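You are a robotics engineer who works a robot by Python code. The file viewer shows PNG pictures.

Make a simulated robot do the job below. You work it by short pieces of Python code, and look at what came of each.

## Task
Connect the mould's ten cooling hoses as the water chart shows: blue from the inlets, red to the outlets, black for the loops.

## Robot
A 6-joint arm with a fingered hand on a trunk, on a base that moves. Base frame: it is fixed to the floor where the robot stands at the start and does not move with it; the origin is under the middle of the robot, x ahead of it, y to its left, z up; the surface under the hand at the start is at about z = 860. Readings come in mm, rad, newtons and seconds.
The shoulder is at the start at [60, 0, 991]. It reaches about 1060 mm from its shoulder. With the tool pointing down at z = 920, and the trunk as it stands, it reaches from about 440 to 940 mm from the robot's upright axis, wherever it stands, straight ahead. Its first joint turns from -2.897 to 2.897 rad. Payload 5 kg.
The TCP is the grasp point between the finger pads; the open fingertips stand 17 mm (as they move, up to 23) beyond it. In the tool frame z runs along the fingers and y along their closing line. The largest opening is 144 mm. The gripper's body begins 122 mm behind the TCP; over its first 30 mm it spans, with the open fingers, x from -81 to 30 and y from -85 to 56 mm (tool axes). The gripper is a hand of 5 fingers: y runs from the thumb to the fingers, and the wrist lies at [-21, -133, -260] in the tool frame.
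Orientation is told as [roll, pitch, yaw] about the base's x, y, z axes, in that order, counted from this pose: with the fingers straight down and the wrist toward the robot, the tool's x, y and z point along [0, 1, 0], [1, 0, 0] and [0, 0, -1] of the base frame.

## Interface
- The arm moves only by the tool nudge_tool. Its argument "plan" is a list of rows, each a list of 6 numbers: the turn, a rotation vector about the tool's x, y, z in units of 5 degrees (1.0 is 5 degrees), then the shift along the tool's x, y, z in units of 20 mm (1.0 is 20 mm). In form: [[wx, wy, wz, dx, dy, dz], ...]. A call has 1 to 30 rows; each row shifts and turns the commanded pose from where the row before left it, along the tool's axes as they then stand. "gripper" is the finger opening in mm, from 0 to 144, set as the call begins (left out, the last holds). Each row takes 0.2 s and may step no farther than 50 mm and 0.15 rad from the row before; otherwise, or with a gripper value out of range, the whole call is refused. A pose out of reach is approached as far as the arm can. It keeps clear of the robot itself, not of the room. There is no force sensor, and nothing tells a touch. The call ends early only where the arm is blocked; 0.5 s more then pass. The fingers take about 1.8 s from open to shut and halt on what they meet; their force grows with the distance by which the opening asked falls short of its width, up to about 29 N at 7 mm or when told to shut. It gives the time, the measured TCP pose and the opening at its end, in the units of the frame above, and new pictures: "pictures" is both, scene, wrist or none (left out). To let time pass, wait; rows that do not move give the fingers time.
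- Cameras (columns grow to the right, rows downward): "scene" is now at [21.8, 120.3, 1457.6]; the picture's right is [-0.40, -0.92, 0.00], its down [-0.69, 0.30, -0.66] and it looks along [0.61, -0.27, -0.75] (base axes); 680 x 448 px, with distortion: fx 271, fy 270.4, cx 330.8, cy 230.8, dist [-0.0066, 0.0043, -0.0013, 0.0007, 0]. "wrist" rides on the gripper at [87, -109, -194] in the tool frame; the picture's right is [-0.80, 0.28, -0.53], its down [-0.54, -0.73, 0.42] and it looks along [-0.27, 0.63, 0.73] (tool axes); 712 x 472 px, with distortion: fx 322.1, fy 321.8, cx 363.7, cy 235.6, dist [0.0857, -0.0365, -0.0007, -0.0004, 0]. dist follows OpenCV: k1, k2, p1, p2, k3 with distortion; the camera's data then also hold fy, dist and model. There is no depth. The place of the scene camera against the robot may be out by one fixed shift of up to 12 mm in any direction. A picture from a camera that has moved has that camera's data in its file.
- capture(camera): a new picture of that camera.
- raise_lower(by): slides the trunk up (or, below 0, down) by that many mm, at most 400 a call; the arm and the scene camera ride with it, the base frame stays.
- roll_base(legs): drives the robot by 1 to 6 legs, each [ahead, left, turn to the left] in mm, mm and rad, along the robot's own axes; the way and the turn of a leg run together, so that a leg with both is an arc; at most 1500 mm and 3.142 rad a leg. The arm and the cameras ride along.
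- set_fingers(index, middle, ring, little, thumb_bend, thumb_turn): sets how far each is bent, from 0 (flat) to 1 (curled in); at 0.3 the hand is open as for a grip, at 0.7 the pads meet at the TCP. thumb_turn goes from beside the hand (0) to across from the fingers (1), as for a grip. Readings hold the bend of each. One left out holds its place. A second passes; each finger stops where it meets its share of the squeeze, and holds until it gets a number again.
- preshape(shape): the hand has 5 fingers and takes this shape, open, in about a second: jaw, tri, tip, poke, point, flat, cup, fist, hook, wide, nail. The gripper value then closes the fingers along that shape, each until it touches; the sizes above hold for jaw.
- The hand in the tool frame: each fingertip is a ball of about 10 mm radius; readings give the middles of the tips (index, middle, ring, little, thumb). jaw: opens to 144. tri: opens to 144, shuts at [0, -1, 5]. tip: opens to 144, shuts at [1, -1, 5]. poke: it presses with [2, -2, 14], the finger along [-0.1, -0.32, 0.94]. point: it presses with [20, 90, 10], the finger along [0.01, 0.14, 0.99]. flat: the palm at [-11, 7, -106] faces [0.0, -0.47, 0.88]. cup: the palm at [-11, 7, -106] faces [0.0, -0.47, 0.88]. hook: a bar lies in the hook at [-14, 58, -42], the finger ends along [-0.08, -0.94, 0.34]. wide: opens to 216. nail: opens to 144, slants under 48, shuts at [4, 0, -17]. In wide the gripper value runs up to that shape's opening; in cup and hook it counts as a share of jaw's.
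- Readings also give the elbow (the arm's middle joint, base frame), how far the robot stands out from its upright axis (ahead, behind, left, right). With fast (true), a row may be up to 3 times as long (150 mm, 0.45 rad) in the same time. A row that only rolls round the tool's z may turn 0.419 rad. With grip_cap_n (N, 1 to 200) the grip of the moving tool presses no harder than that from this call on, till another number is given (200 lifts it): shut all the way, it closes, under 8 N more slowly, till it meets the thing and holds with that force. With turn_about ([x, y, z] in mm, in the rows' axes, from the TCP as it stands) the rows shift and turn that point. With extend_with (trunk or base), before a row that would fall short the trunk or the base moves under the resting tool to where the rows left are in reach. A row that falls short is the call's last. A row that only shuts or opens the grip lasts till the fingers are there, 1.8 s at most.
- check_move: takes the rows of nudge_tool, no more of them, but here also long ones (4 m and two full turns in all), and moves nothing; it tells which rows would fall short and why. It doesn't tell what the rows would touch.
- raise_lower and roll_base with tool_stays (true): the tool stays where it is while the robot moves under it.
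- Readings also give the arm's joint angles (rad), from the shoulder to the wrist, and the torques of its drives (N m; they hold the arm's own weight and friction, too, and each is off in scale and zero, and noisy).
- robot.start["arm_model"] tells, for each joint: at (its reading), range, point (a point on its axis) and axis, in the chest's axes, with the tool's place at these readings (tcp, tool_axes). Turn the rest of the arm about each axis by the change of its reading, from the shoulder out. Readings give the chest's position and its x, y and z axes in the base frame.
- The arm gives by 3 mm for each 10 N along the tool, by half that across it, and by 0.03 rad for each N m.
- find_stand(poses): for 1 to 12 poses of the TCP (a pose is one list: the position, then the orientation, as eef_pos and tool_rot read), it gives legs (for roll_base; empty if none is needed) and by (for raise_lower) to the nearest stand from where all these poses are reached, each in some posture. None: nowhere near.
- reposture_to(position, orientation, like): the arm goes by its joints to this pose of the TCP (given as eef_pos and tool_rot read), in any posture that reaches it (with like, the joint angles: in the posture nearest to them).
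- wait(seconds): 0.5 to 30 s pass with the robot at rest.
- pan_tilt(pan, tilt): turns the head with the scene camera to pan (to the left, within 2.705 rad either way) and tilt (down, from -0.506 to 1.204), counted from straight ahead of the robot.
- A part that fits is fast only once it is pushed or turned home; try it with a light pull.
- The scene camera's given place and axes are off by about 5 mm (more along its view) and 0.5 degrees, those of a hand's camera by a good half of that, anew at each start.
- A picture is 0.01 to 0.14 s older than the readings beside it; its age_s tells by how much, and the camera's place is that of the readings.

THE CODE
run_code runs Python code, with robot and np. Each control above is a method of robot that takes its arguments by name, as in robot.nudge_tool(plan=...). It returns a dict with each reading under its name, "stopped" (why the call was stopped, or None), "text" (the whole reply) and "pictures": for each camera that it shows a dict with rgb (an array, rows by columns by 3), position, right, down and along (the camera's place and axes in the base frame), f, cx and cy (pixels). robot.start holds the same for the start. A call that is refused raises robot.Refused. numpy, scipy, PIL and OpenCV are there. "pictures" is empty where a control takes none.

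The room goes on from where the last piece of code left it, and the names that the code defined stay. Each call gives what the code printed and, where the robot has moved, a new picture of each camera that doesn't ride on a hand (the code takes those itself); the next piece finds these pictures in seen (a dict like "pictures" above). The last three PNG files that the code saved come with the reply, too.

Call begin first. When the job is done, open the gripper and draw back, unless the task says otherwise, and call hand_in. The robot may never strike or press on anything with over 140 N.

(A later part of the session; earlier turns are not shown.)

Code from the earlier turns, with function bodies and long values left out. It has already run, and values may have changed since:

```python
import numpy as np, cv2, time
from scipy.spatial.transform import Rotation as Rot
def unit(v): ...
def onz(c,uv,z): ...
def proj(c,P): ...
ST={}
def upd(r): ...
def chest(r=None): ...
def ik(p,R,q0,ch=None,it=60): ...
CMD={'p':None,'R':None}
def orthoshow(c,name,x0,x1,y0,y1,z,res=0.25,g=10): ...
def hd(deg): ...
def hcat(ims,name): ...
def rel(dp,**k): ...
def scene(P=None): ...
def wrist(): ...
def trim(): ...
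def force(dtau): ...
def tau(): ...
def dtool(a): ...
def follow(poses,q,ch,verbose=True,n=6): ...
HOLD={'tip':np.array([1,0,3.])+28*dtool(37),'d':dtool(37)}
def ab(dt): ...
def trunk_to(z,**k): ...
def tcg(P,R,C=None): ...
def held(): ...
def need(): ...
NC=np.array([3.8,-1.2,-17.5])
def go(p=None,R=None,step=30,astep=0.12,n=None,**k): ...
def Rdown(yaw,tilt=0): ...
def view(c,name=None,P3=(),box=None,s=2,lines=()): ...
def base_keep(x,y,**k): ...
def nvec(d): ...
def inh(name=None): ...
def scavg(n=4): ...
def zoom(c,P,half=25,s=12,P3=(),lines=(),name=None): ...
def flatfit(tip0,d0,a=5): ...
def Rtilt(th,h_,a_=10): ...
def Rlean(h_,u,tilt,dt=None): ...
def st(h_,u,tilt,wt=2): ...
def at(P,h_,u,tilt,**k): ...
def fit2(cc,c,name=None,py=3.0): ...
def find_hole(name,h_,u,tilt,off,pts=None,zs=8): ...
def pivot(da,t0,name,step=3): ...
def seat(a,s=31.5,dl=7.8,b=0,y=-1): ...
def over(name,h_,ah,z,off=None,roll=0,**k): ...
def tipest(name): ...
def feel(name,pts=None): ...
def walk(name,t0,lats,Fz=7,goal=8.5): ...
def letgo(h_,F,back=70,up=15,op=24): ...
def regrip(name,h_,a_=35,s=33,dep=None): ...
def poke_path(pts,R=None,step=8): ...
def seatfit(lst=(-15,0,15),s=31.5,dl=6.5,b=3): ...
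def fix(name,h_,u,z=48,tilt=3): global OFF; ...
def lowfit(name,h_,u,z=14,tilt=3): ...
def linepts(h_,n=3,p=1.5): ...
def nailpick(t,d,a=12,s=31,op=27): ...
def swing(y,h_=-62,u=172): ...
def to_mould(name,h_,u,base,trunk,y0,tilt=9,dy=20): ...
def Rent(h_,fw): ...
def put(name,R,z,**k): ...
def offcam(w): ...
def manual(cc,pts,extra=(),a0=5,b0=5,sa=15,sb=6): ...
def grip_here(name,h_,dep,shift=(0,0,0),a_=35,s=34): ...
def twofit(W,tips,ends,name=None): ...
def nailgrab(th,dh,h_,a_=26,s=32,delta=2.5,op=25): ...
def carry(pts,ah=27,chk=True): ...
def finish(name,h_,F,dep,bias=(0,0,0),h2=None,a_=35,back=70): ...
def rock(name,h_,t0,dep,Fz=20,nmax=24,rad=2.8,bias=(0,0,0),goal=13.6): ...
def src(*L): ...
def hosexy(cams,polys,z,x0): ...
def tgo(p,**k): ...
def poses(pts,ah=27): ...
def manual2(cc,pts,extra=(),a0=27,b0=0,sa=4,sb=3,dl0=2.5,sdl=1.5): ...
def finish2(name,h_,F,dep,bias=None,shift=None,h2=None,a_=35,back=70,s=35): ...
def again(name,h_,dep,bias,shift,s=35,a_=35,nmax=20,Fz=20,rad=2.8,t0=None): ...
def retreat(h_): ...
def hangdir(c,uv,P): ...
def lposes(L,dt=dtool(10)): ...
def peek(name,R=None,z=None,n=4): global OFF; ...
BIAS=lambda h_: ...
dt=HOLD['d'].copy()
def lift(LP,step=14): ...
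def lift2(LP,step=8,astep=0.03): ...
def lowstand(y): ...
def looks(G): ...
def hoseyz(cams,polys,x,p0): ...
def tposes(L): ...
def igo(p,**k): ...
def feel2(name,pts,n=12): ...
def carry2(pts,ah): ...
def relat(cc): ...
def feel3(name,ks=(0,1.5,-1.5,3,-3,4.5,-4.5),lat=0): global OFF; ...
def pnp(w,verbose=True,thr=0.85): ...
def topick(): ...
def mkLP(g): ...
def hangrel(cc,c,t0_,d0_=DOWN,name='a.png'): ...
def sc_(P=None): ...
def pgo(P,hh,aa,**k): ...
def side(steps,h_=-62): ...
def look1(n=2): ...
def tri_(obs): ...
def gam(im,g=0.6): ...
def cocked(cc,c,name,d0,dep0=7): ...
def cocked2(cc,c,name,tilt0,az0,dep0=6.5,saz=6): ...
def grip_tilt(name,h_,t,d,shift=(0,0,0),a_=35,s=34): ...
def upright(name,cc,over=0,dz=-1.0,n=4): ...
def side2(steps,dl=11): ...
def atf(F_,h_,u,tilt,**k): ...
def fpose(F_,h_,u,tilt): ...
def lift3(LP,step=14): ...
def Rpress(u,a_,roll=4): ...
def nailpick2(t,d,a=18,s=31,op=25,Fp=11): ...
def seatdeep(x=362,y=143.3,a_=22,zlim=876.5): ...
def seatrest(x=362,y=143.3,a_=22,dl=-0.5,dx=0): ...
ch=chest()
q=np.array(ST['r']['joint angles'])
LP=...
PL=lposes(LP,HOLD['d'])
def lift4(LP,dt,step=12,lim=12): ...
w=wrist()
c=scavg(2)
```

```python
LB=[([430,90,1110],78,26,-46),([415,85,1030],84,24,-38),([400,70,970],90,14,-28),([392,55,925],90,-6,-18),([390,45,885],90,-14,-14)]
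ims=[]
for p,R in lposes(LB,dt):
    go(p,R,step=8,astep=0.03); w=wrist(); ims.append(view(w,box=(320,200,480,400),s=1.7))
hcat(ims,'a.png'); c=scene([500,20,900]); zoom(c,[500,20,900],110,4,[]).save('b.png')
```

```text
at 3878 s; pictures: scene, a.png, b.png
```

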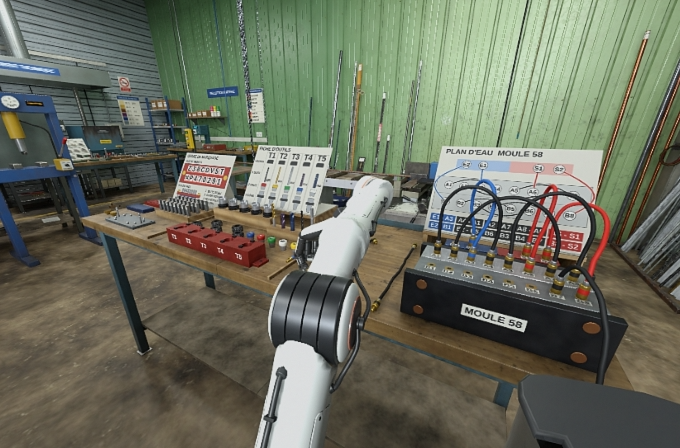

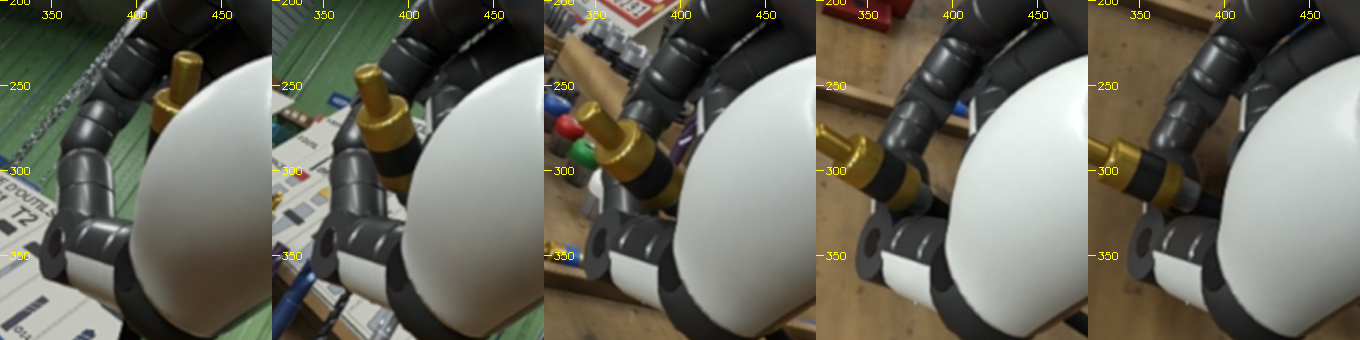

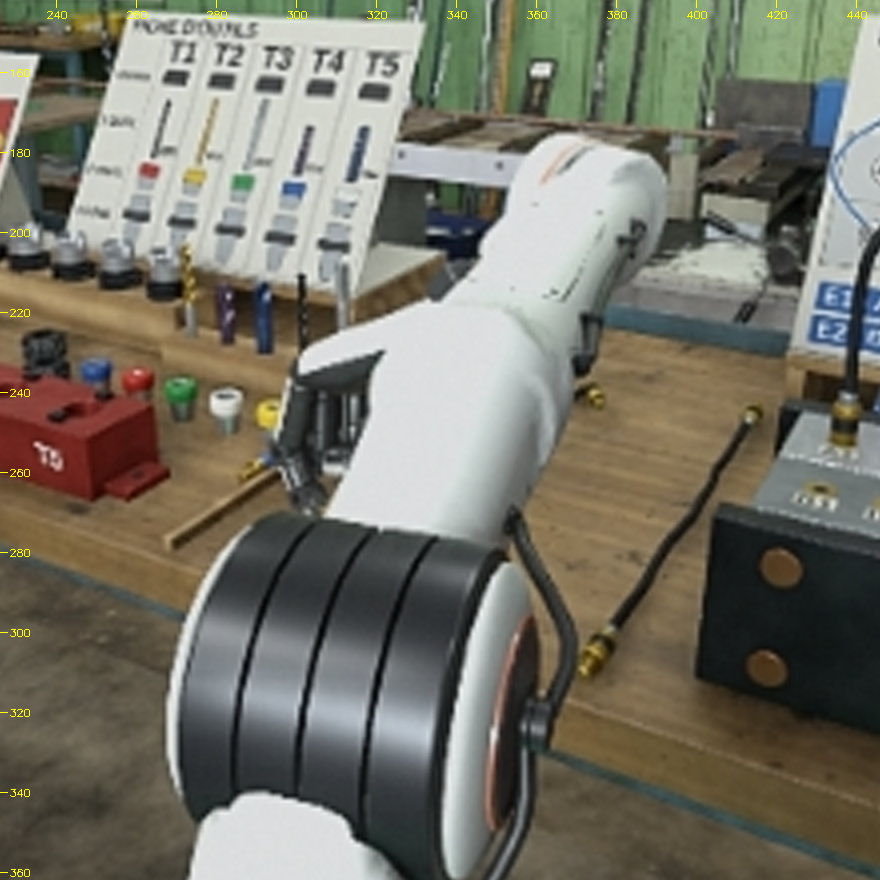

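```python
rel([0,0,-9],step=4); go(gripper=34); rel([-4,-16,0],step=5); w=wrist(); i0=view(w,box=(290,200,480,400),s=2.5); rel([0,0,45],step=10); go(gripper=30)
go([380,10,960],Rdown(10,15),step=15,astep=0.08)
w=wrist(); hcat([i0,orthoshow(w,None,310,470,-40,120,869,0.25,10)],'a.png')
```

```text
at 3891 s; pictures: scene, a.png
```

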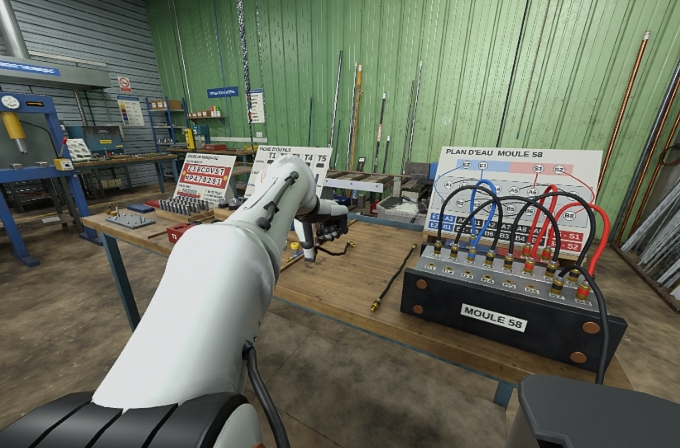

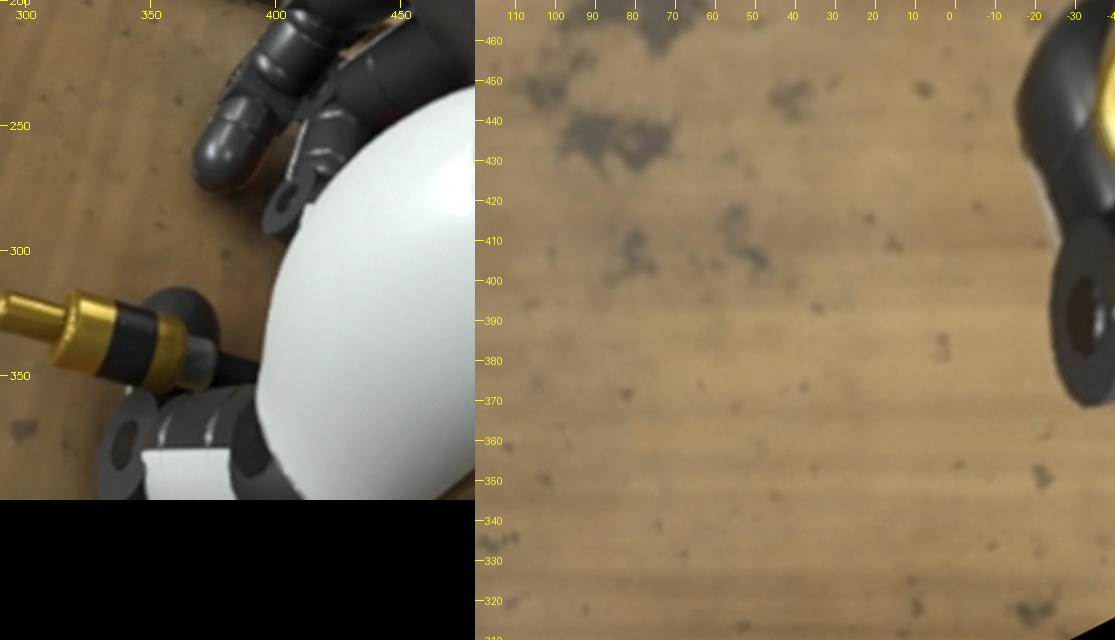

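```python
w=wrist(); c=scavg(2); view(w,s=1.5).save('a.png'); zoom(c,[450,10,930],90,5,[]).save('b.png'); print(ST['p'])
```

```text
[381.2   9.8 958.9]
at 3891 s; pictures: a.png, b.png
```

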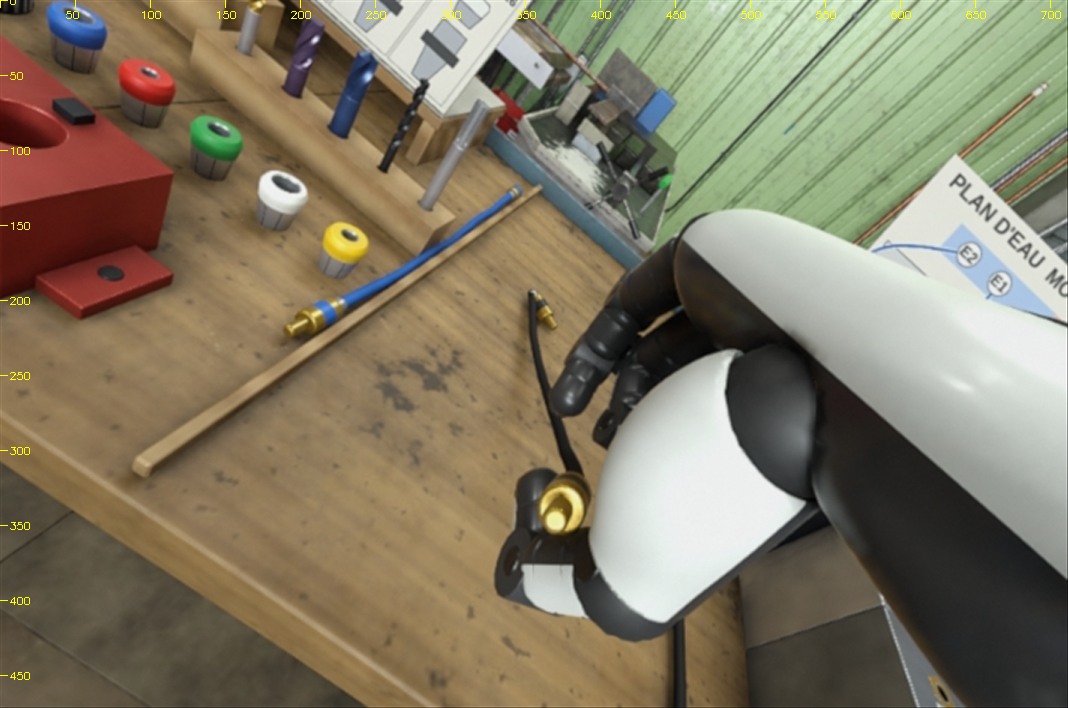

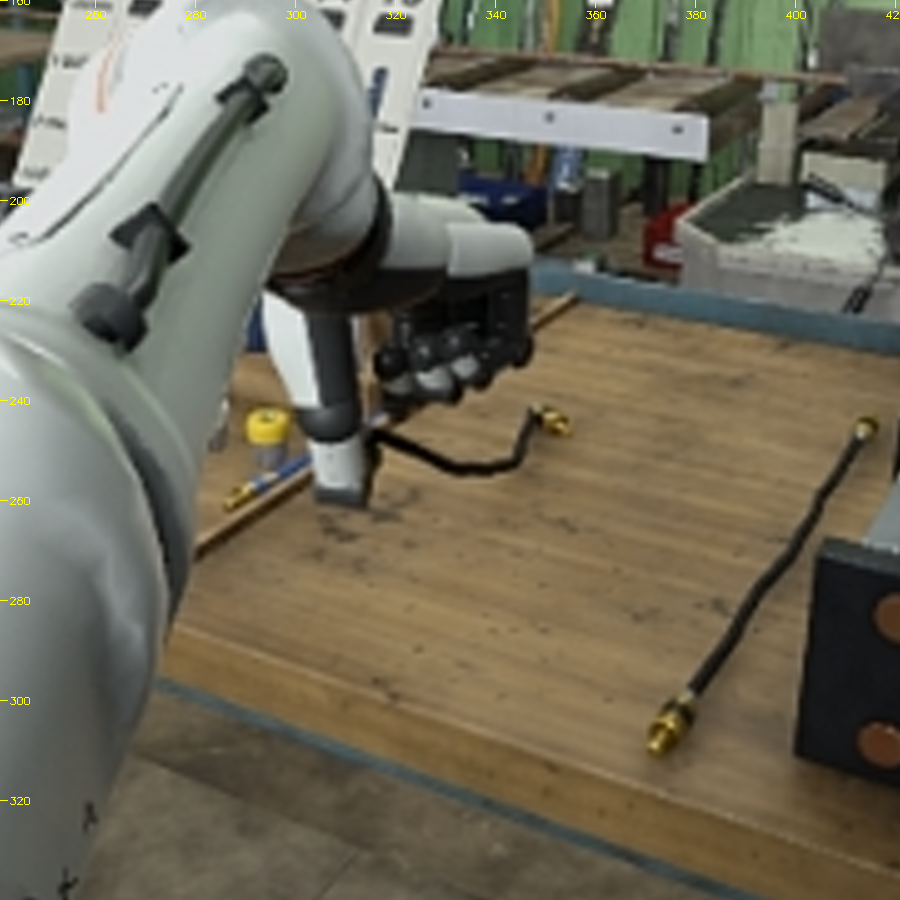

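```python
go([440,10,940],Rdown(10,5),step=10,astep=0.04); go([440,10,892],step=8); w=wrist(); i0=view(w,box=(280,200,480,440),s=2)
go(gripper=70); upd(robot.wait(seconds=0.7)); w=wrist(); i1=view(w,box=(240,200,480,460),s=2); print((w['p']+w['tips']@w['R'].T).round())
hcat([i0,i1],'a.png')
```

```text
[[484.  18. 890.]
 [430.  -6. 956.]
 [429. -28. 967.]
 [429. -44. 976.]
 [395.   3. 883.]]
at 3897 s; pictures: scene, a.png
```

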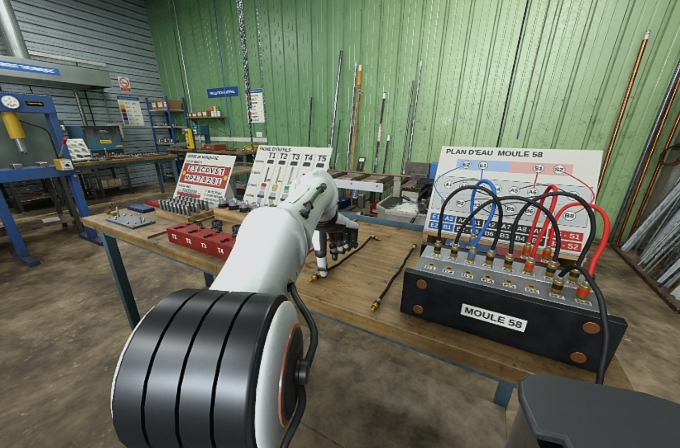

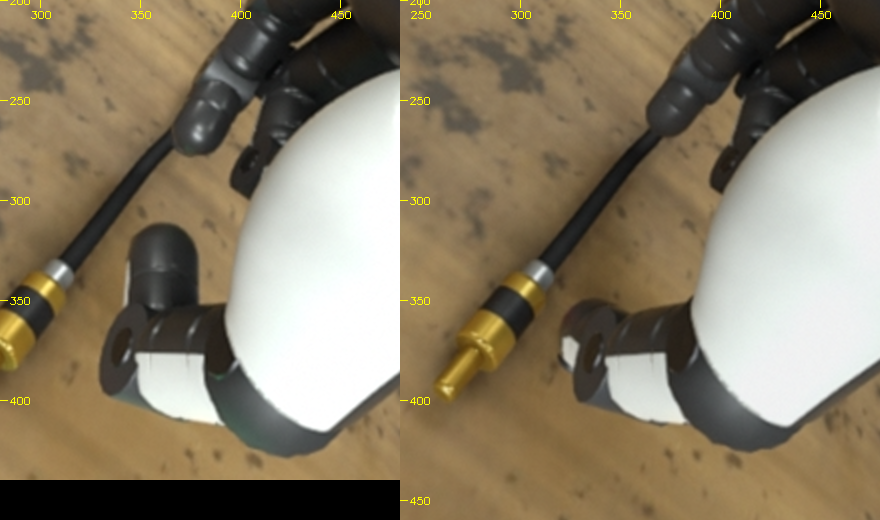

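```python
w=wrist(); tp=onz(w,(262,397),869); te=onz(w,(310,336),869); print(tp,te)
rel([0,0,50],step=12); go(gripper=30)
t,d=flatfit(tp[:2],unit(tp-te),8); print(t,d)
c=scene([550,0,900]); zoom(c,[550,0,900],110,3,[]).save('c.png')
```

```text
[362.314  29.137 869.   ] [408.621  23.791 869.   ]
fit tip [361.335  29.065 868.996] d [-0.992  0.13   0.   ] rms 0.40 sd [0.097 0.184 0.071 0.012 0.002]
[361.335  29.065 868.996] [-0.992  0.13   0.   ]
at 3904 s; pictures: scene, a.png, c.png
```

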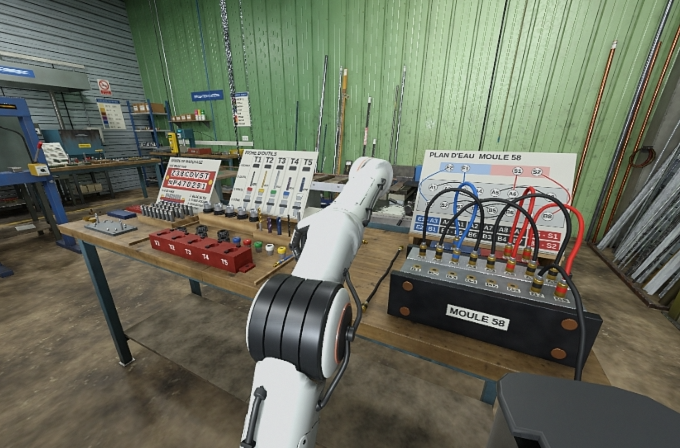

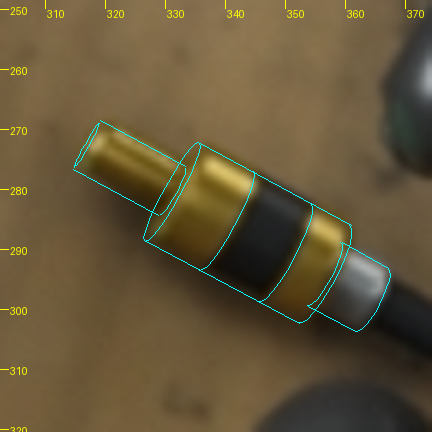

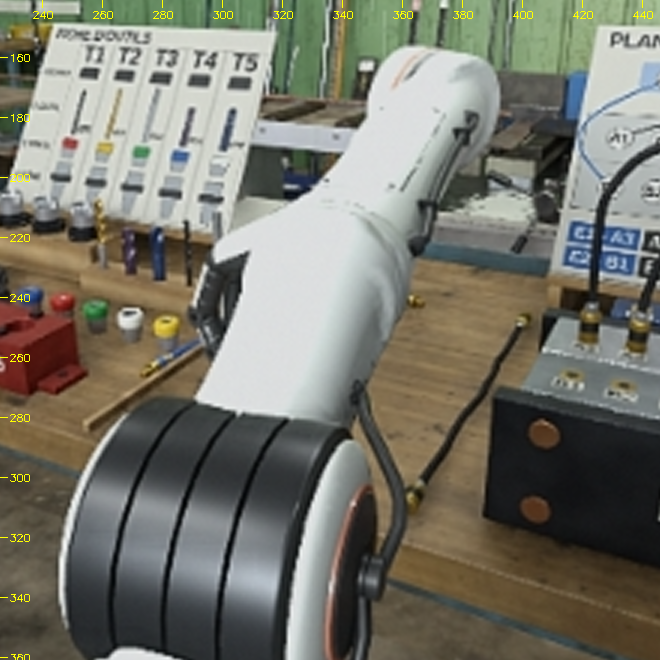

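```python
nailpick2(t,d,a=20,s=31.5,Fp=5)
def seatrest(x=362,y=143.3,a_=26,zt=882.0,u=-9):
    R=Rlean(u,u,90,dtool(a_)); w=wrist(); ym=0.5*(w['tips'][0,1]+w['tips'][4,1]); C=NC.copy(); C[1]=ym
    go(tcg([x,y,900],R,C),R,step=10,astep=0.04); go(tcg([x,y,890],R,C),R,step=5); trim(); t0=tau()
    for i in range(12):
        rel([0,0,-1.2]); F=force(tau()-t0)
        if F[2]>2.2: break
    w=wrist(); g=w['p']+w['R']@C; print('touch',F.round(1),g.round(1)); rel([0,0,F[2]*0.35]); i0=inh()
    go(gripper=15.5); upd(robot.wait(seconds=0.5)); print('open',held()); w=wrist(); g=w['p']+w['R']@C
    rel([0,0,zt-g[2]],step=2); w=wrist(); print((w['p']+w['R']@C).round(1),force(tau()-t0).round(1)); i1=view(w,box=(318,255,400,330),s=5)
    go(gripper=0,grip_cap_n=6); upd(robot.wait(seconds=0.5)); print(held()); go(grip_cap_n=200); upd(robot.wait(seconds=0.6)); need()
    w,i2=seatfit(np.arange(8,36,4),s=31,dl=0,b=2); rel([0,-4,22],step=5); need(); i3=inh()
    return [i1,i2,i3]
hcat(seatrest(),'a.png')
```

```text
trim [-0.591 -0.28  -0.059] [-0.002 -0.003  0.007]
stop z 852.7557025916091 F [0.02  0.641 6.506] lag [ 0.982 -0.823  0.983] tips [396.237  48.179 869.981 390.819   1.585 871.767]
sep 28.799999999999997 dF [-1.4 -1.9 -3. ] [871.3 872.9]
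a 20.2 b -2.7 s 31.9 delta 1.1 sep 28.8 tips [  5.2  12.4 -17.    3.8 -16.4 -19.2]
a 18.3 b -4.4 s 32.3 delta 2.3 sep 31.3 tips [  5.4  14.3 -15.6   2.7 -17.  -19.4]
trim [ 1.45  -1.219 -1.256] [-0.    -0.004 -0.003]
touch [0.1 1.2 3.4] [361.7 144.5 883.6]
a 20.0 b -1.1 s 32.3 delta 2.7 sep 30.8 tips [  5.5  13.5 -17.6   4.3 -17.3 -19. ]
open 35.0
[361.8 142.7 882.8] [0.2 0.9 0.5]
33.9
in hand: tip [33.155 -0.791 -3.163] a 23.0 b -0.9 s 32.6 off [-0.663  0.934  1.6  ] lean [56.6 -8.2]
a 22.1 b -0.4 s 32.6 delta 0.7 sep 32.2 tips [  3.1  14.4 -16.2   2.3 -17.8 -18.3]
at 3927 s; pictures: scene, b.png, a.png
```

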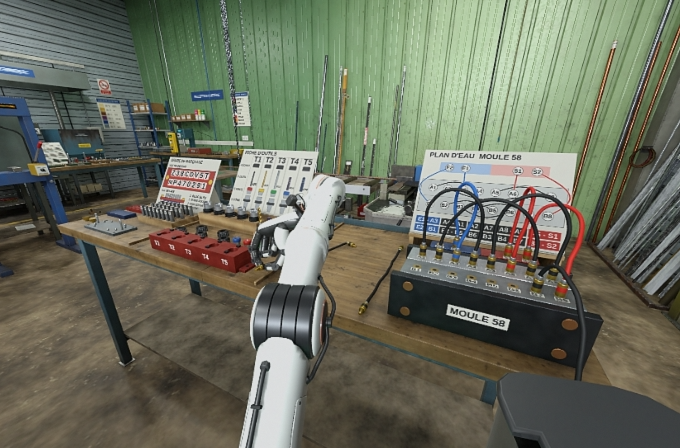

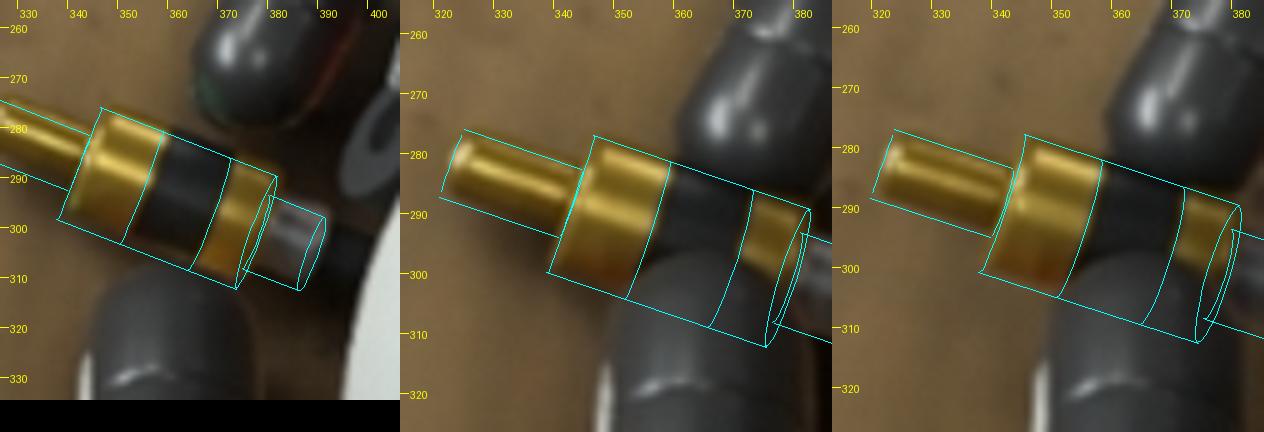

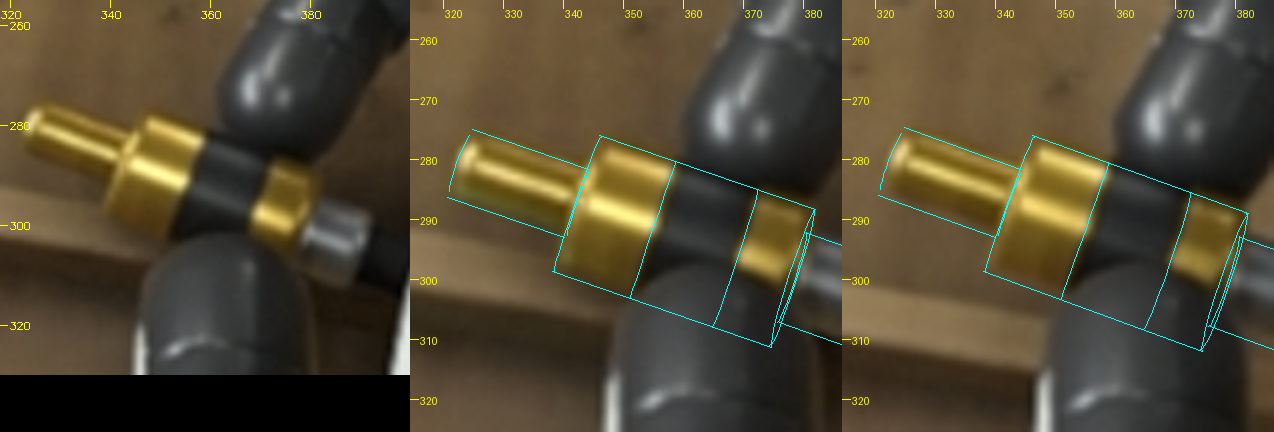

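```python
def hstate():
    d_=HOLD['d']; v=HOLD['tip']-NC; return ab(d_)[0],v@nvec(d_)
def lift4(LP,dt,step=12,lim=14,dlo=-3.5,dhi=6.5):
    ims=[]; ims2=[]; a0=ab(dt)[0]
    for (p,R),(P_,th,hh,uu) in zip(lposes(LP,dt),LP):
        go(p,R,step=step,astep=0.05); need(); print(th,uu-hh,'sep %.1f'%held(),end=' ')
        a1,d1=hstate(); w,im=seatfit(np.arange(a1-20,a1+21,4),s=32.5,dl=d1,b=3); ims2.append(im.resize((260,260)))
        c=scene(); ims.append(zoom(c,np.array(P_)+[0,-50,-130],110,1.2,[np.array(P_)+150*hd(uu)+[0,0,-260]]))
        a1,d1=hstate()
        if abs(a1-a0)>lim or not dlo<d1<dhi: print('moved in the pinch',a1,d1); break
    hcat(ims,'a.png'); hcat(ims2,'b.png')
dt=HOLD['d'].copy(); o=follow(lposes(LP,dt),np.array(ST['r']['joint angles']),chest(),verbose=False); print([(round(x[1],2),round(x[2],2),round(x[3],3)) for x in o])
scene([450,-30,1080]); lift4(LP[:5],dt)
```

```text
[(np.float64(0.3), np.float64(0.79), np.float64(0.0)), (np.float64(0.51), np.float64(0.9), np.float64(0.0)), (np.float64(0.52), np.float64(0.56), np.float64(0.0)), (np.float64(0.52), np.float64(0.57), np.float64(0.0)), (np.float64(0.49), np.float64(0.65), np.float64(0.0)), (np.float64(0.35), np.float64(0.8), np.float64(0.0)), (np.float64(0.15), np.float64(1.08), np.float64(0.0)), (np.float64(0.16), np.float64(1.22), np.float64(0.0)), (np.float64(0.37), np.float64(0.94), np.float64(0.0))]
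90 -16 sep 30.8 in hand: tip [33.568  0.546 -3.312] a 19.9 b 0.9 s 32.8 off [-1.108  1.258  3.004] lean [ 53.6 -20.2]
90 -50 sep 29.8 in hand: tip [34.898 -1.079 -6.564] a 14.3 b -0.1 s 32.8 off [-0.722  0.16   2.836] lean [ 51.9 -23.5]
88 -70 sep 29.8 in hand: tip [34.06  -0.057 -5.051] a 17.8 b 0.1 s 32.6 off [-0.795  1.07   2.463] lean [ 48.6 -30.4]
84 -75 sep 29.2 in hand: tip [34.746  0.562 -6.178] a 15.2 b 1.8 s 32.9 off [-0.762  0.743  2.723] lean [ 47.1 -32.6]
74 -76 sep 29.7 in hand: tip [35.1    2.78  -5.634] a 11.8 b 5.8 s 33.3 off [-1.129  0.629  5.102] lean [ 42.6 -37.6]
at 3943 s; pictures: scene, a.png, b.png
```

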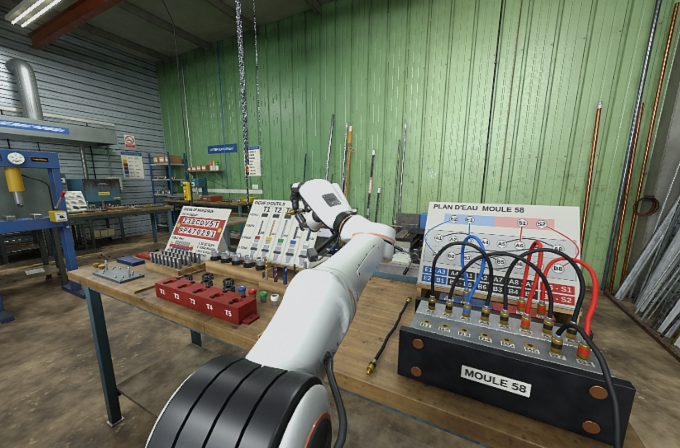

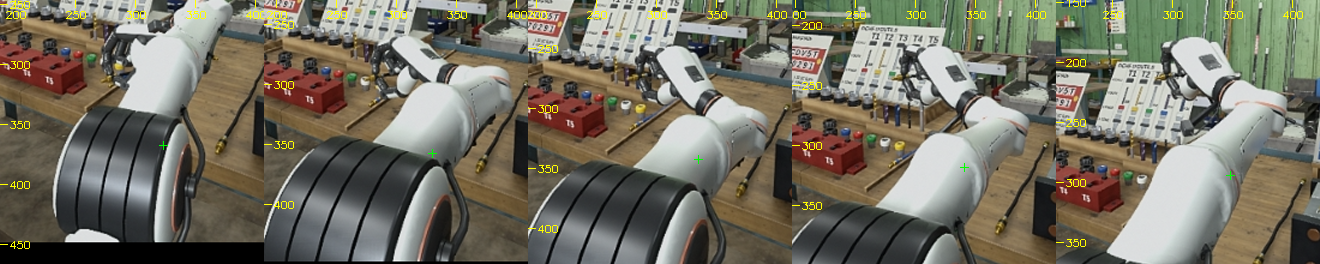

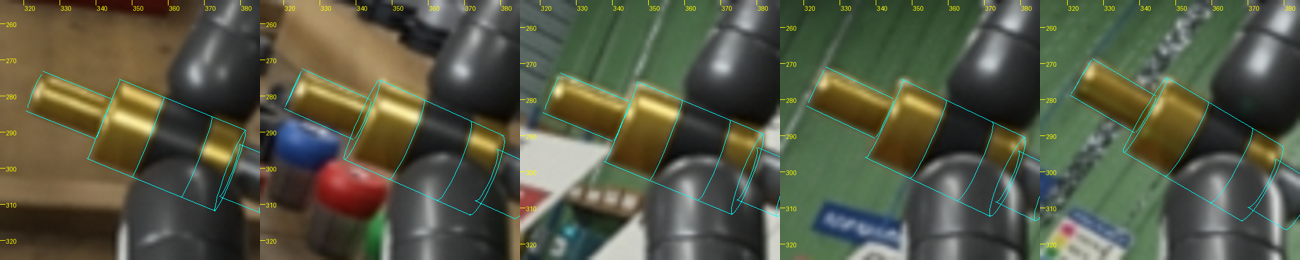

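```python
ch=chest(); q=np.array(ST['r']['joint angles']); dt=HOLD['d'].copy()
L2=[([455,70,1240],60,10,-66),([455,45,1245],48,-16,-95),([455,30,1240],40,-42,-126),([450,15,1225],32,-62,-152),([420,0,1190],24,-74,-167)]
for dz in (0,-50,-90):
    ch2=(ch[0]+[0,0,dz],ch[1]); q2,e=ik(ST['p'],ST['R'],q,ch2,it=100); print(dz,q2.round(2),e); o=follow(lposes(L2,dt),q2,ch2)
```

```text
0 [ 1.69  0.13  0.    1.41  1.59  1.19 -2.23] 2.2257858158915734e-09
[ 472.   76. 1238.] [ 1.6  -0.03  1.43  1.56  0.68 -2.36] sv 0.32 lim 0.64 err 0.000 elbow [-119. -226. 1115.] wr [ 268. -134. 1223.]
[ 473.   42. 1244.] [ 1.35 -0.13  1.48 -1.19  0.1   0.34] sv 0.03 lim 0.66 err 0.000 elbow [-152. -235. 1116.] wr [ 195.  -53. 1242.]
[ 469.   19. 1240.] [ 1.1   0.02  1.33 -1.82  0.9   0.24] sv 0.12 lim 1.04 err 0.000 elbow [-111. -200. 1113.] wr [ 180.   62. 1240.]
[ 460.   -0. 1226.] [ 1.01  0.25  1.07 -2.02  1.42 -0.14] sv 0.41 lim 0.84 err 0.000 elbow [ -60. -139. 1092.] wr [ 205.  145. 1231.]
[ 426.  -17. 1191.] [ 0.97  0.34  1.   -2.14  1.75 -0.41] sv 0.39 lim 0.72 err 0.000 elbow [ -45. -115. 1081.] wr [ 210.  180. 1212.]
-50 [ 1.69  0.16  0.    1.25  1.53  1.14 -2.06] 4.72934750541849e-08
[ 472.   76. 1238.] [ 1.6   0.02  1.25  1.36  0.67 -2.12] sv 0.30 lim 0.88 err 0.000 elbow [-102. -221. 1063.] wr [ 268. -134. 1223.]
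[ 473.   42. 1244.] [ 1.35 -0.07  1.3  -0.52  0.21 -0.4 ] sv 0.09 lim 0.94 err 0.000 elbow [-134. -226. 1066.] wr [ 195.  -53. 1242.]
[ 469.   19. 1240.] [ 1.1   0.08  1.13 -1.68  0.91  0.04] sv 0.15 lim 1.09 err 0.000 elbow [ -95. -186. 1059.] wr [ 180.   62. 1240.]
[ 460.   -0. 1226.] [ 1.01  0.34  0.82 -1.96  1.42 -0.32] sv 0.30 lim 0.78 err 0.000 elbow [ -41. -118. 1030.] wr [ 205.  145. 1231.]
[ 426.  -17. 1191.] [ 0.97  0.43  0.74 -2.12  1.74 -0.58] sv 0.27 lim 0.70 err 0.000 elbow [ -27.  -93. 1015.] wr [ 210.  180. 1212.]
-90 [ 1.69  0.2   0.    1.09  1.46  1.11 -1.92] 1.6186066639051584e-06
[ 472.   76. 1238.] [ 1.6   0.08  1.07  1.18  0.69 -1.91] sv 0.28 lim 1.03 err 0.000 elbow [ -81. -216. 1019.] wr [ 268. -134. 1223.]
[ 473.   42. 1244.] [ 1.35 -0.01  1.12 -0.37  0.34 -0.61] sv 0.16 lim 1.05 err 0.000 elbow [-114. -215. 1024.] wr [ 195.  -53. 1242.]
[ 469.   19. 1240.] [ 1.1   0.16  0.92 -1.56  0.94 -0.15] sv 0.19 lim 0.89 err 0.000 elbow [ -76. -168. 1013.] wr [ 179.   62. 1240.]
[ 460.   -0. 1226.] [ 1.01  0.49  0.47 -1.89  1.43 -0.54] sv 0.13 lim 0.43 err 0.000 elbow [ -9. -84. 963.] wr [ 205.  145. 1231.]
[ 426.  -17. 1191.] [ 0.97  0.67  0.23 -2.08  1.74 -0.86] sv 0.01 lim 0.19 err 0.004 elbow [ 17. -43. 924.] wr [ 210.  180. 1212.]
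at 3943 s; pictures: none, as the robot has not moved
```

```python
trunk_to(680,tool_stays=True); need(); print(ST['r']['joint angles'],held())
lift4(L2[:3],dt,lim=12,dhi=9)
```

```text
[1.695, 0.188, 0.0, 1.14, 1.482, 1.117, -1.963] 29.7
60 -76 sep 29.7 in hand: tip [35.158  3.939 -5.142] a 11.8 b 7.0 s 33.6 off [-1.29   1.053  5.566] lean [ 20.2 -46. ]
48 -79 sep 28.9 in hand: tip [34.46   4.089 -2.945] a 15.0 b 7.7 s 33.8 off [-1.688  0.778  5.915] lean [ -7.3 -43. ]
40 -84 sep 28.9 in hand: tip [33.901  4.168 -1.074] a 18.9 b 8.2 s 34.2 off [-1.946  0.502  5.465] lean [-28.2 -26.6]
at 3963 s; pictures: scene, a.png, b.png
```

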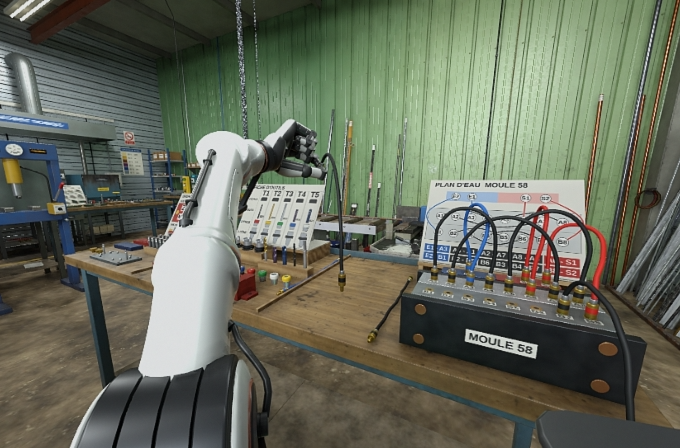

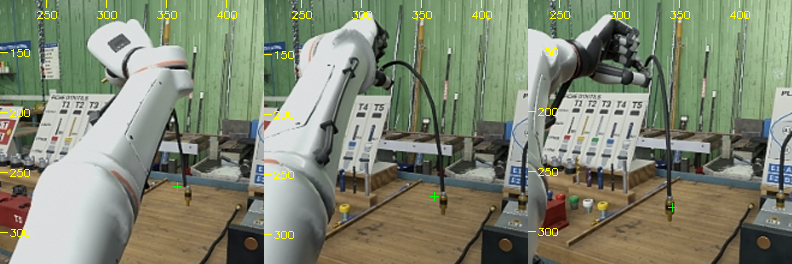

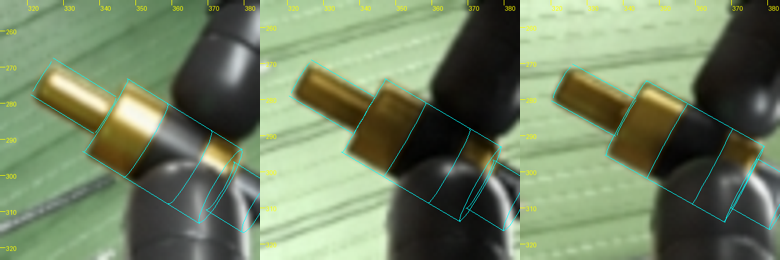

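```python
trunk_to(745,tool_stays=True); need(); print(ST['r']['joint angles'],held())
dt=HOLD['d'].copy()
L3=[([445,5,1225],36,-60,-145),([415,-20,1205],32,-76,-161)]
o=follow(lposes(L3,dt),np.array(ST['r']['joint angles']),chest())
assert max(x[3] for x in o)<0.01 and min(x[1] for x in o)>0.1
lift4(L3,dt,lim=9,dhi=9,step=10)
```

```text
[1.101, 0.042, 0.0, 1.255, -1.765, 0.906, 0.166] 27.4
[ 456.   -9. 1223.] [ 1.05  0.16  1.06 -1.78  1.28 -0.14] sv 0.40 lim 1.03 err 0.000 elbow [ -77. -164. 1083.] wr [ 186.  100. 1259.]
[ 422.  -36. 1203.] [ 1.    0.28  0.93 -2.01  1.69 -0.34] sv 0.36 lim 0.85 err 0.000 elbow [ -54. -131. 1069.] wr [ 195.  143. 1250.]
36 -85 sep 27.8 in hand: tip [32.075  6.427  6.287] a 29.2 b 11.4 s 37.1 off [-3.446  0.301  6.034] lean [-34.7 -12.2]
moved in the pinch 29.233468993668993 6.872722635625752
at 3973 s; pictures: scene, a.png, b.png
```

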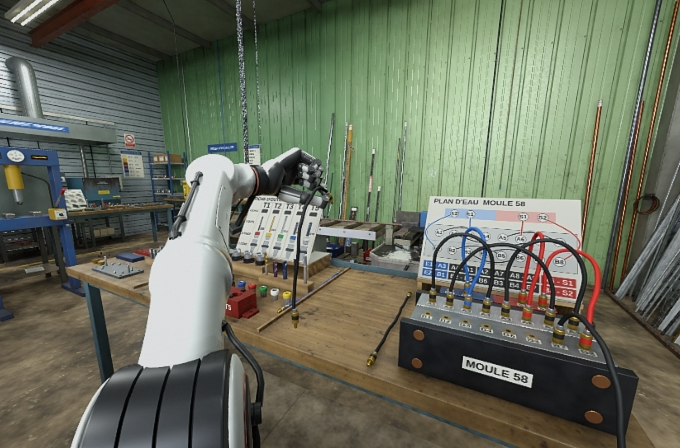

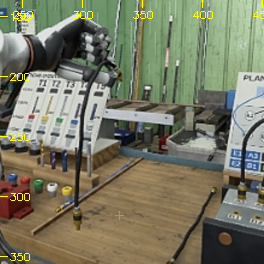

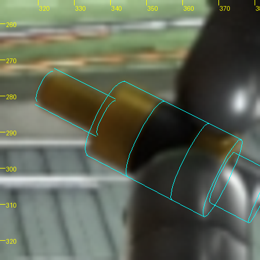

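```python
w=wrist(); c=scavg(8); t=w['p']+w['R']@HOLD['tip']; d=w['R']@HOLD['d']; u0=proj(c,t-25*d); print(u0, held(), w['tips'][[0,4]])
T=[w['p']+w['R']@v for v in w['tips'][[0,4]]]; print([proj(c,x).round(1) for x in T],[proj(c,t-s*d).round(1) for s in (0,14,40,49)])
hcat([gam(view(c,box=(int(u0[0])-18,int(u0[1])-20,int(u0[0])+14,int(u0[1])+16),s=18),0.7),gam(view(w,box=(310,255,410,345),s=7),0.7)],'a.png')
```

```text
[327.215 197.613] 27.8 [[  6.4  11.9 -15.5]
 [  6.1 -15.9 -18.2]]
[array([324.1, 193.1]), array([323.8, 198.3])] [array([328.2, 204.3]), array([327.7, 200.6]), array([326.6, 193.4]), array([326.2, 190.8])]
at 3977 s; pictures: a.png
```

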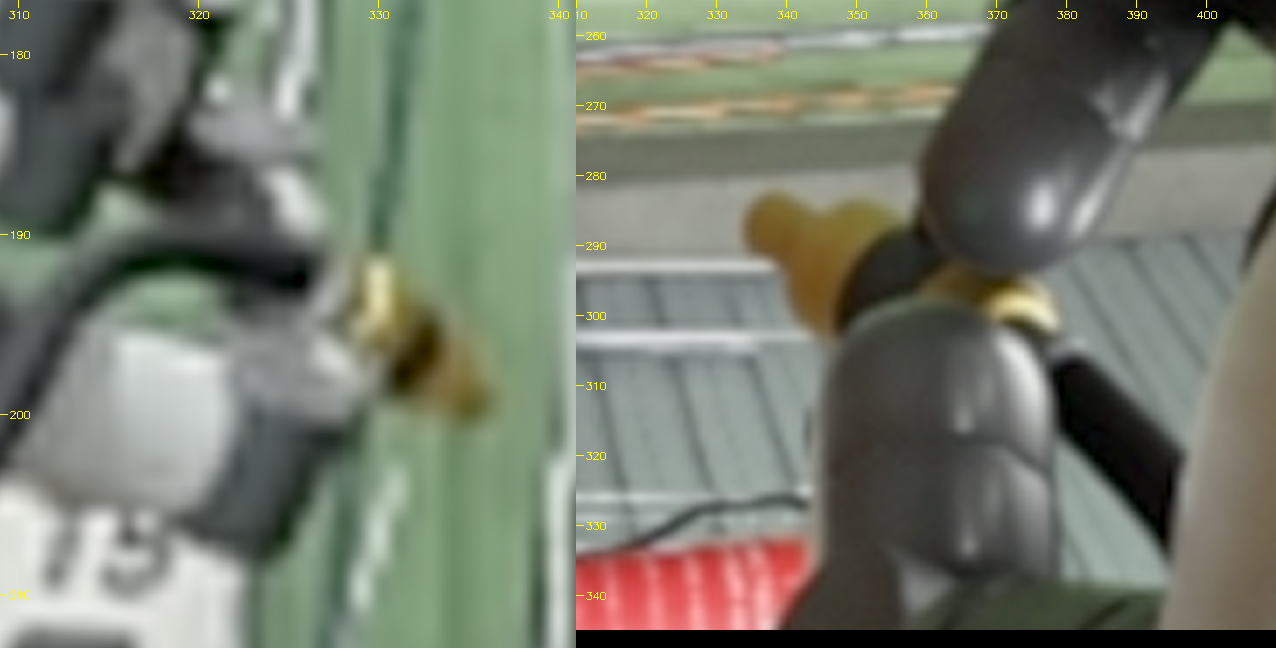

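```python
p0=CMD['p'].copy(); R0_=CMD['R'].copy()
def yawed(a): return Rot.from_rotvec([0,0,np.radians(a)]).as_matrix()@R0_
L=[(p0+[90,-5,-5],yawed(8)),(p0+[120,0,-60],yawed(22))]
o=follow(L,np.array(ST['r']['joint angles']),chest())
assert max(x[3] for x in o)<0.01 and min(x[1] for x in o)>0.05
ims=[]
for p,R in L:
    go(p,R,step=12,astep=0.03); print(held()); c=scene(); ims.append(zoom(c,[480,0,1030],130,2.5,[]))
hcat(ims,'a.png')
```

```text
[ 546.  -14. 1218.] [ 1.22  0.27  0.94 -1.5   0.94 -0.14] sv 0.31 lim 0.91 err 0.000 elbow [ -38. -157. 1071.] wr [ 264.   56. 1254.]
[ 576.   -9. 1163.] [ 1.36  0.14  1.24 -1.33  0.46  0.07] sv 0.21 lim 0.97 err 0.000 elbow [ -66. -191. 1085.] wr [ 285.   -9. 1199.]
27.1
27.2
at 3985 s; pictures: scene, a.png
```

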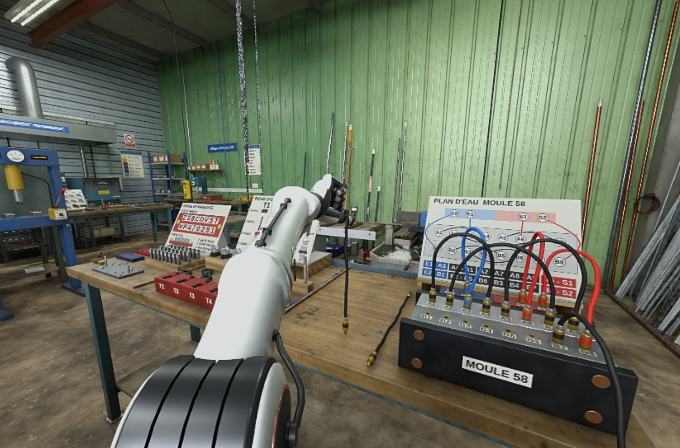

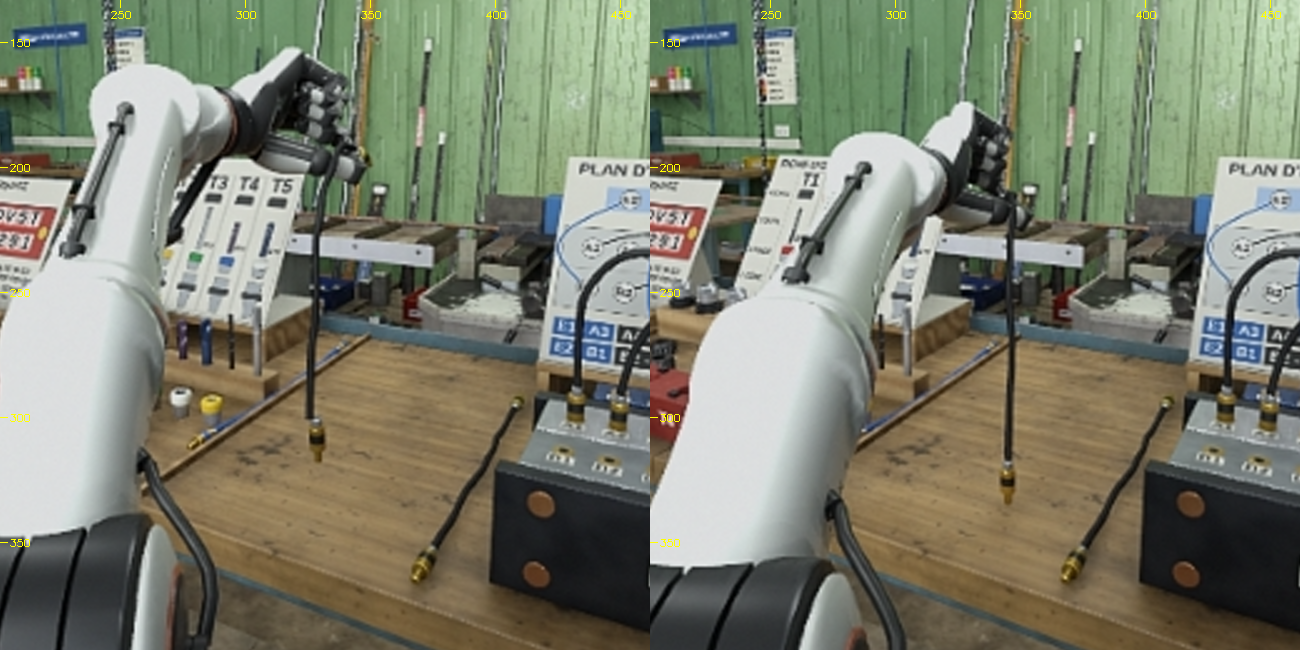

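```python
ch=chest(); q=np.array(ST['r']['joint angles']); R1=CMD['R'].copy(); p1=CMD['p'].copy(); print(p1, R1.round(2))
ch2=(ch[0]+[90,0,0],ch[1])
L=[]
for P_,hh,a_,tl in [([700,0,1120],-35,28,30),([735,15,1040],-28,32,25),([760,30,970],-22,36,18),([775,40,905],-20,42,10)]:
    R=Rlean(hh,hh-90,tl,dtool(a_)); L.append((tcg(P_,R,NC),R))
o=follow(L,q,ch2)
for p,R in L: print('cam',(p+R@np.array([87,-109,-194])).round(),'wrist',(p+R@np.array([-21,-133,-260])).round(),'thumb',(p+R@np.array([6,-60,-30])).round(),'idx',(p+R@np.array([9,65,-70])).round())
print(np.degrees(Rot.from_matrix(L[0][1]@R1.T).as_rotvec()).round())
```

```text
[ 576.419   -8.745 1163.327] [[-0.03  0.51  0.86]
 [ 0.56  0.72 -0.41]
 [-0.83  0.47 -0.31]]
[ 716.   -7. 1116.] [ 1.44  0.24  1.18 -0.99  0.31 -0.05] sv 0.15 lim 1.15 err 0.000 elbow [  59. -185. 1074.] wr [ 430.  -33. 1172.]
[ 752.   10. 1035.] [ 1.51  0.34  1.18  0.01  0.21 -1.01] sv 0.11 lim 1.15 err 0.000 elbow [  92. -184. 1061.] wr [ 479.  -56. 1120.]
[776.  27. 964.] [ 1.55  0.47  1.09  0.45  0.38 -1.58] sv 0.12 lim 1.05 err 0.000 elbow [ 132. -178. 1038.] wr [ 526.  -65. 1084.]
[791.  37. 896.] [ 1.56  0.62  0.91  0.27  0.61 -1.57] sv 0.21 lim 0.88 err 0.000 elbow [ 173. -167. 1006.] wr [ 566.  -56. 1060.]
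cam [ 484.   31. 1074.] wrist [ 430.  -33. 1172.] thumb [ 660.  -36. 1094.] idx [ 687.   67. 1170.]
cam [ 513.   11. 1015.] wrist [ 479.  -56. 1120.] thumb [ 699.  -28. 1019.] idx [ 717.   81. 1089.]
cam [540.  -4. 971.] wrist [ 526.  -65. 1084.] thumb [728. -19. 957.] idx [ 738.   98. 1016.]
cam [560.  -5. 942.] wrist [ 566.  -55. 1060.] thumb [745. -12. 901.] idx [756. 111. 947.]
[6. 4. 4.]
at 3985 s; pictures: none, as the robot has not moved
```

```python
base_keep(-42,-290); print(ST['p'],held()); ims=[]; c=scene([600,-10,980]); ims.append(zoom(c,[560,0,980],130,1.6,[]))
for p,R in L:
    go(p,R,step=12,astep=0.04); print(held()); c=scene(); ims.append(zoom(c,[560,0,980],130,1.6,[]))
hcat(ims,'a.png'); w=wrist(); view(w,s=1.3).save('b.png')
```

```text
[ 662.9  -10.4 1162.8] 27.2
27.2
27.2
27.2
27.2
at 3998 s; pictures: scene, b.png
```

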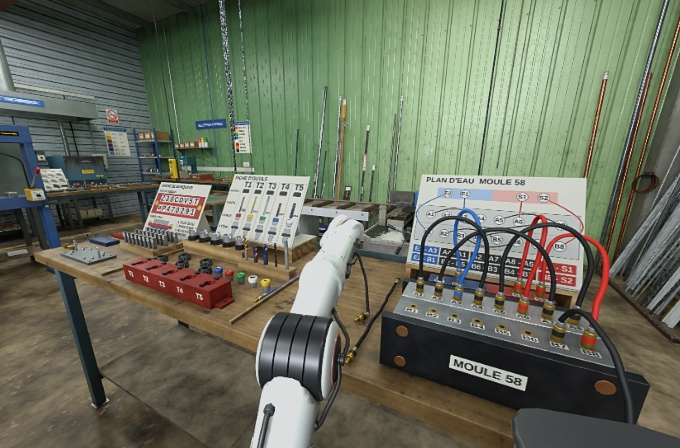

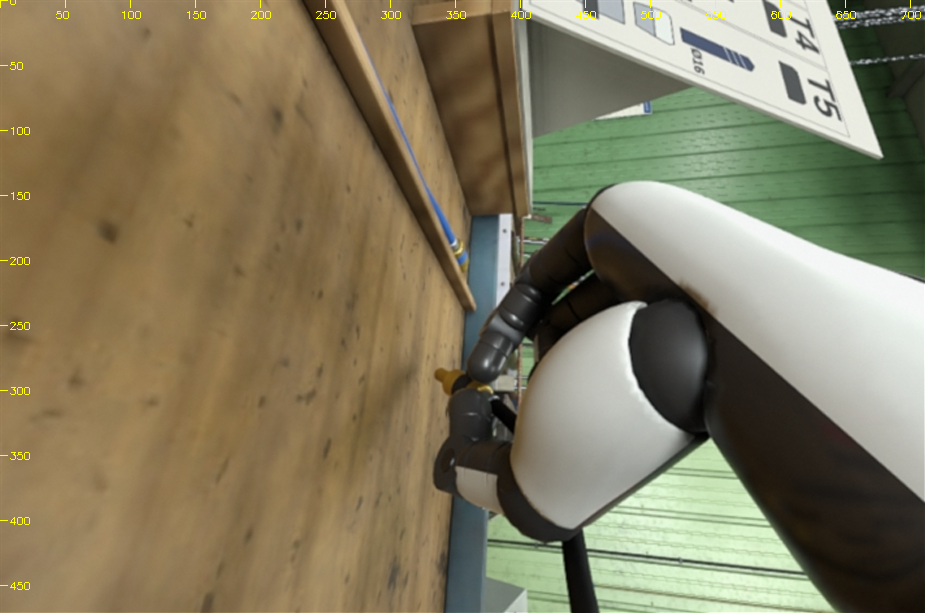

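```python
rel([0,-5,-8],step=4); go(gripper=55); upd(robot.wait(seconds=0.5))
rel(-45*hd(-20)+[0,15,0],step=8); w=wrist(); i0=view(w,s=0.9)
rel(-50*hd(-20)+[0,25,15],step=8); w=wrist(); hcat([i0,view(w,s=0.9)],'a.png')
```

```text
at 4004 s; pictures: scene, a.png
```

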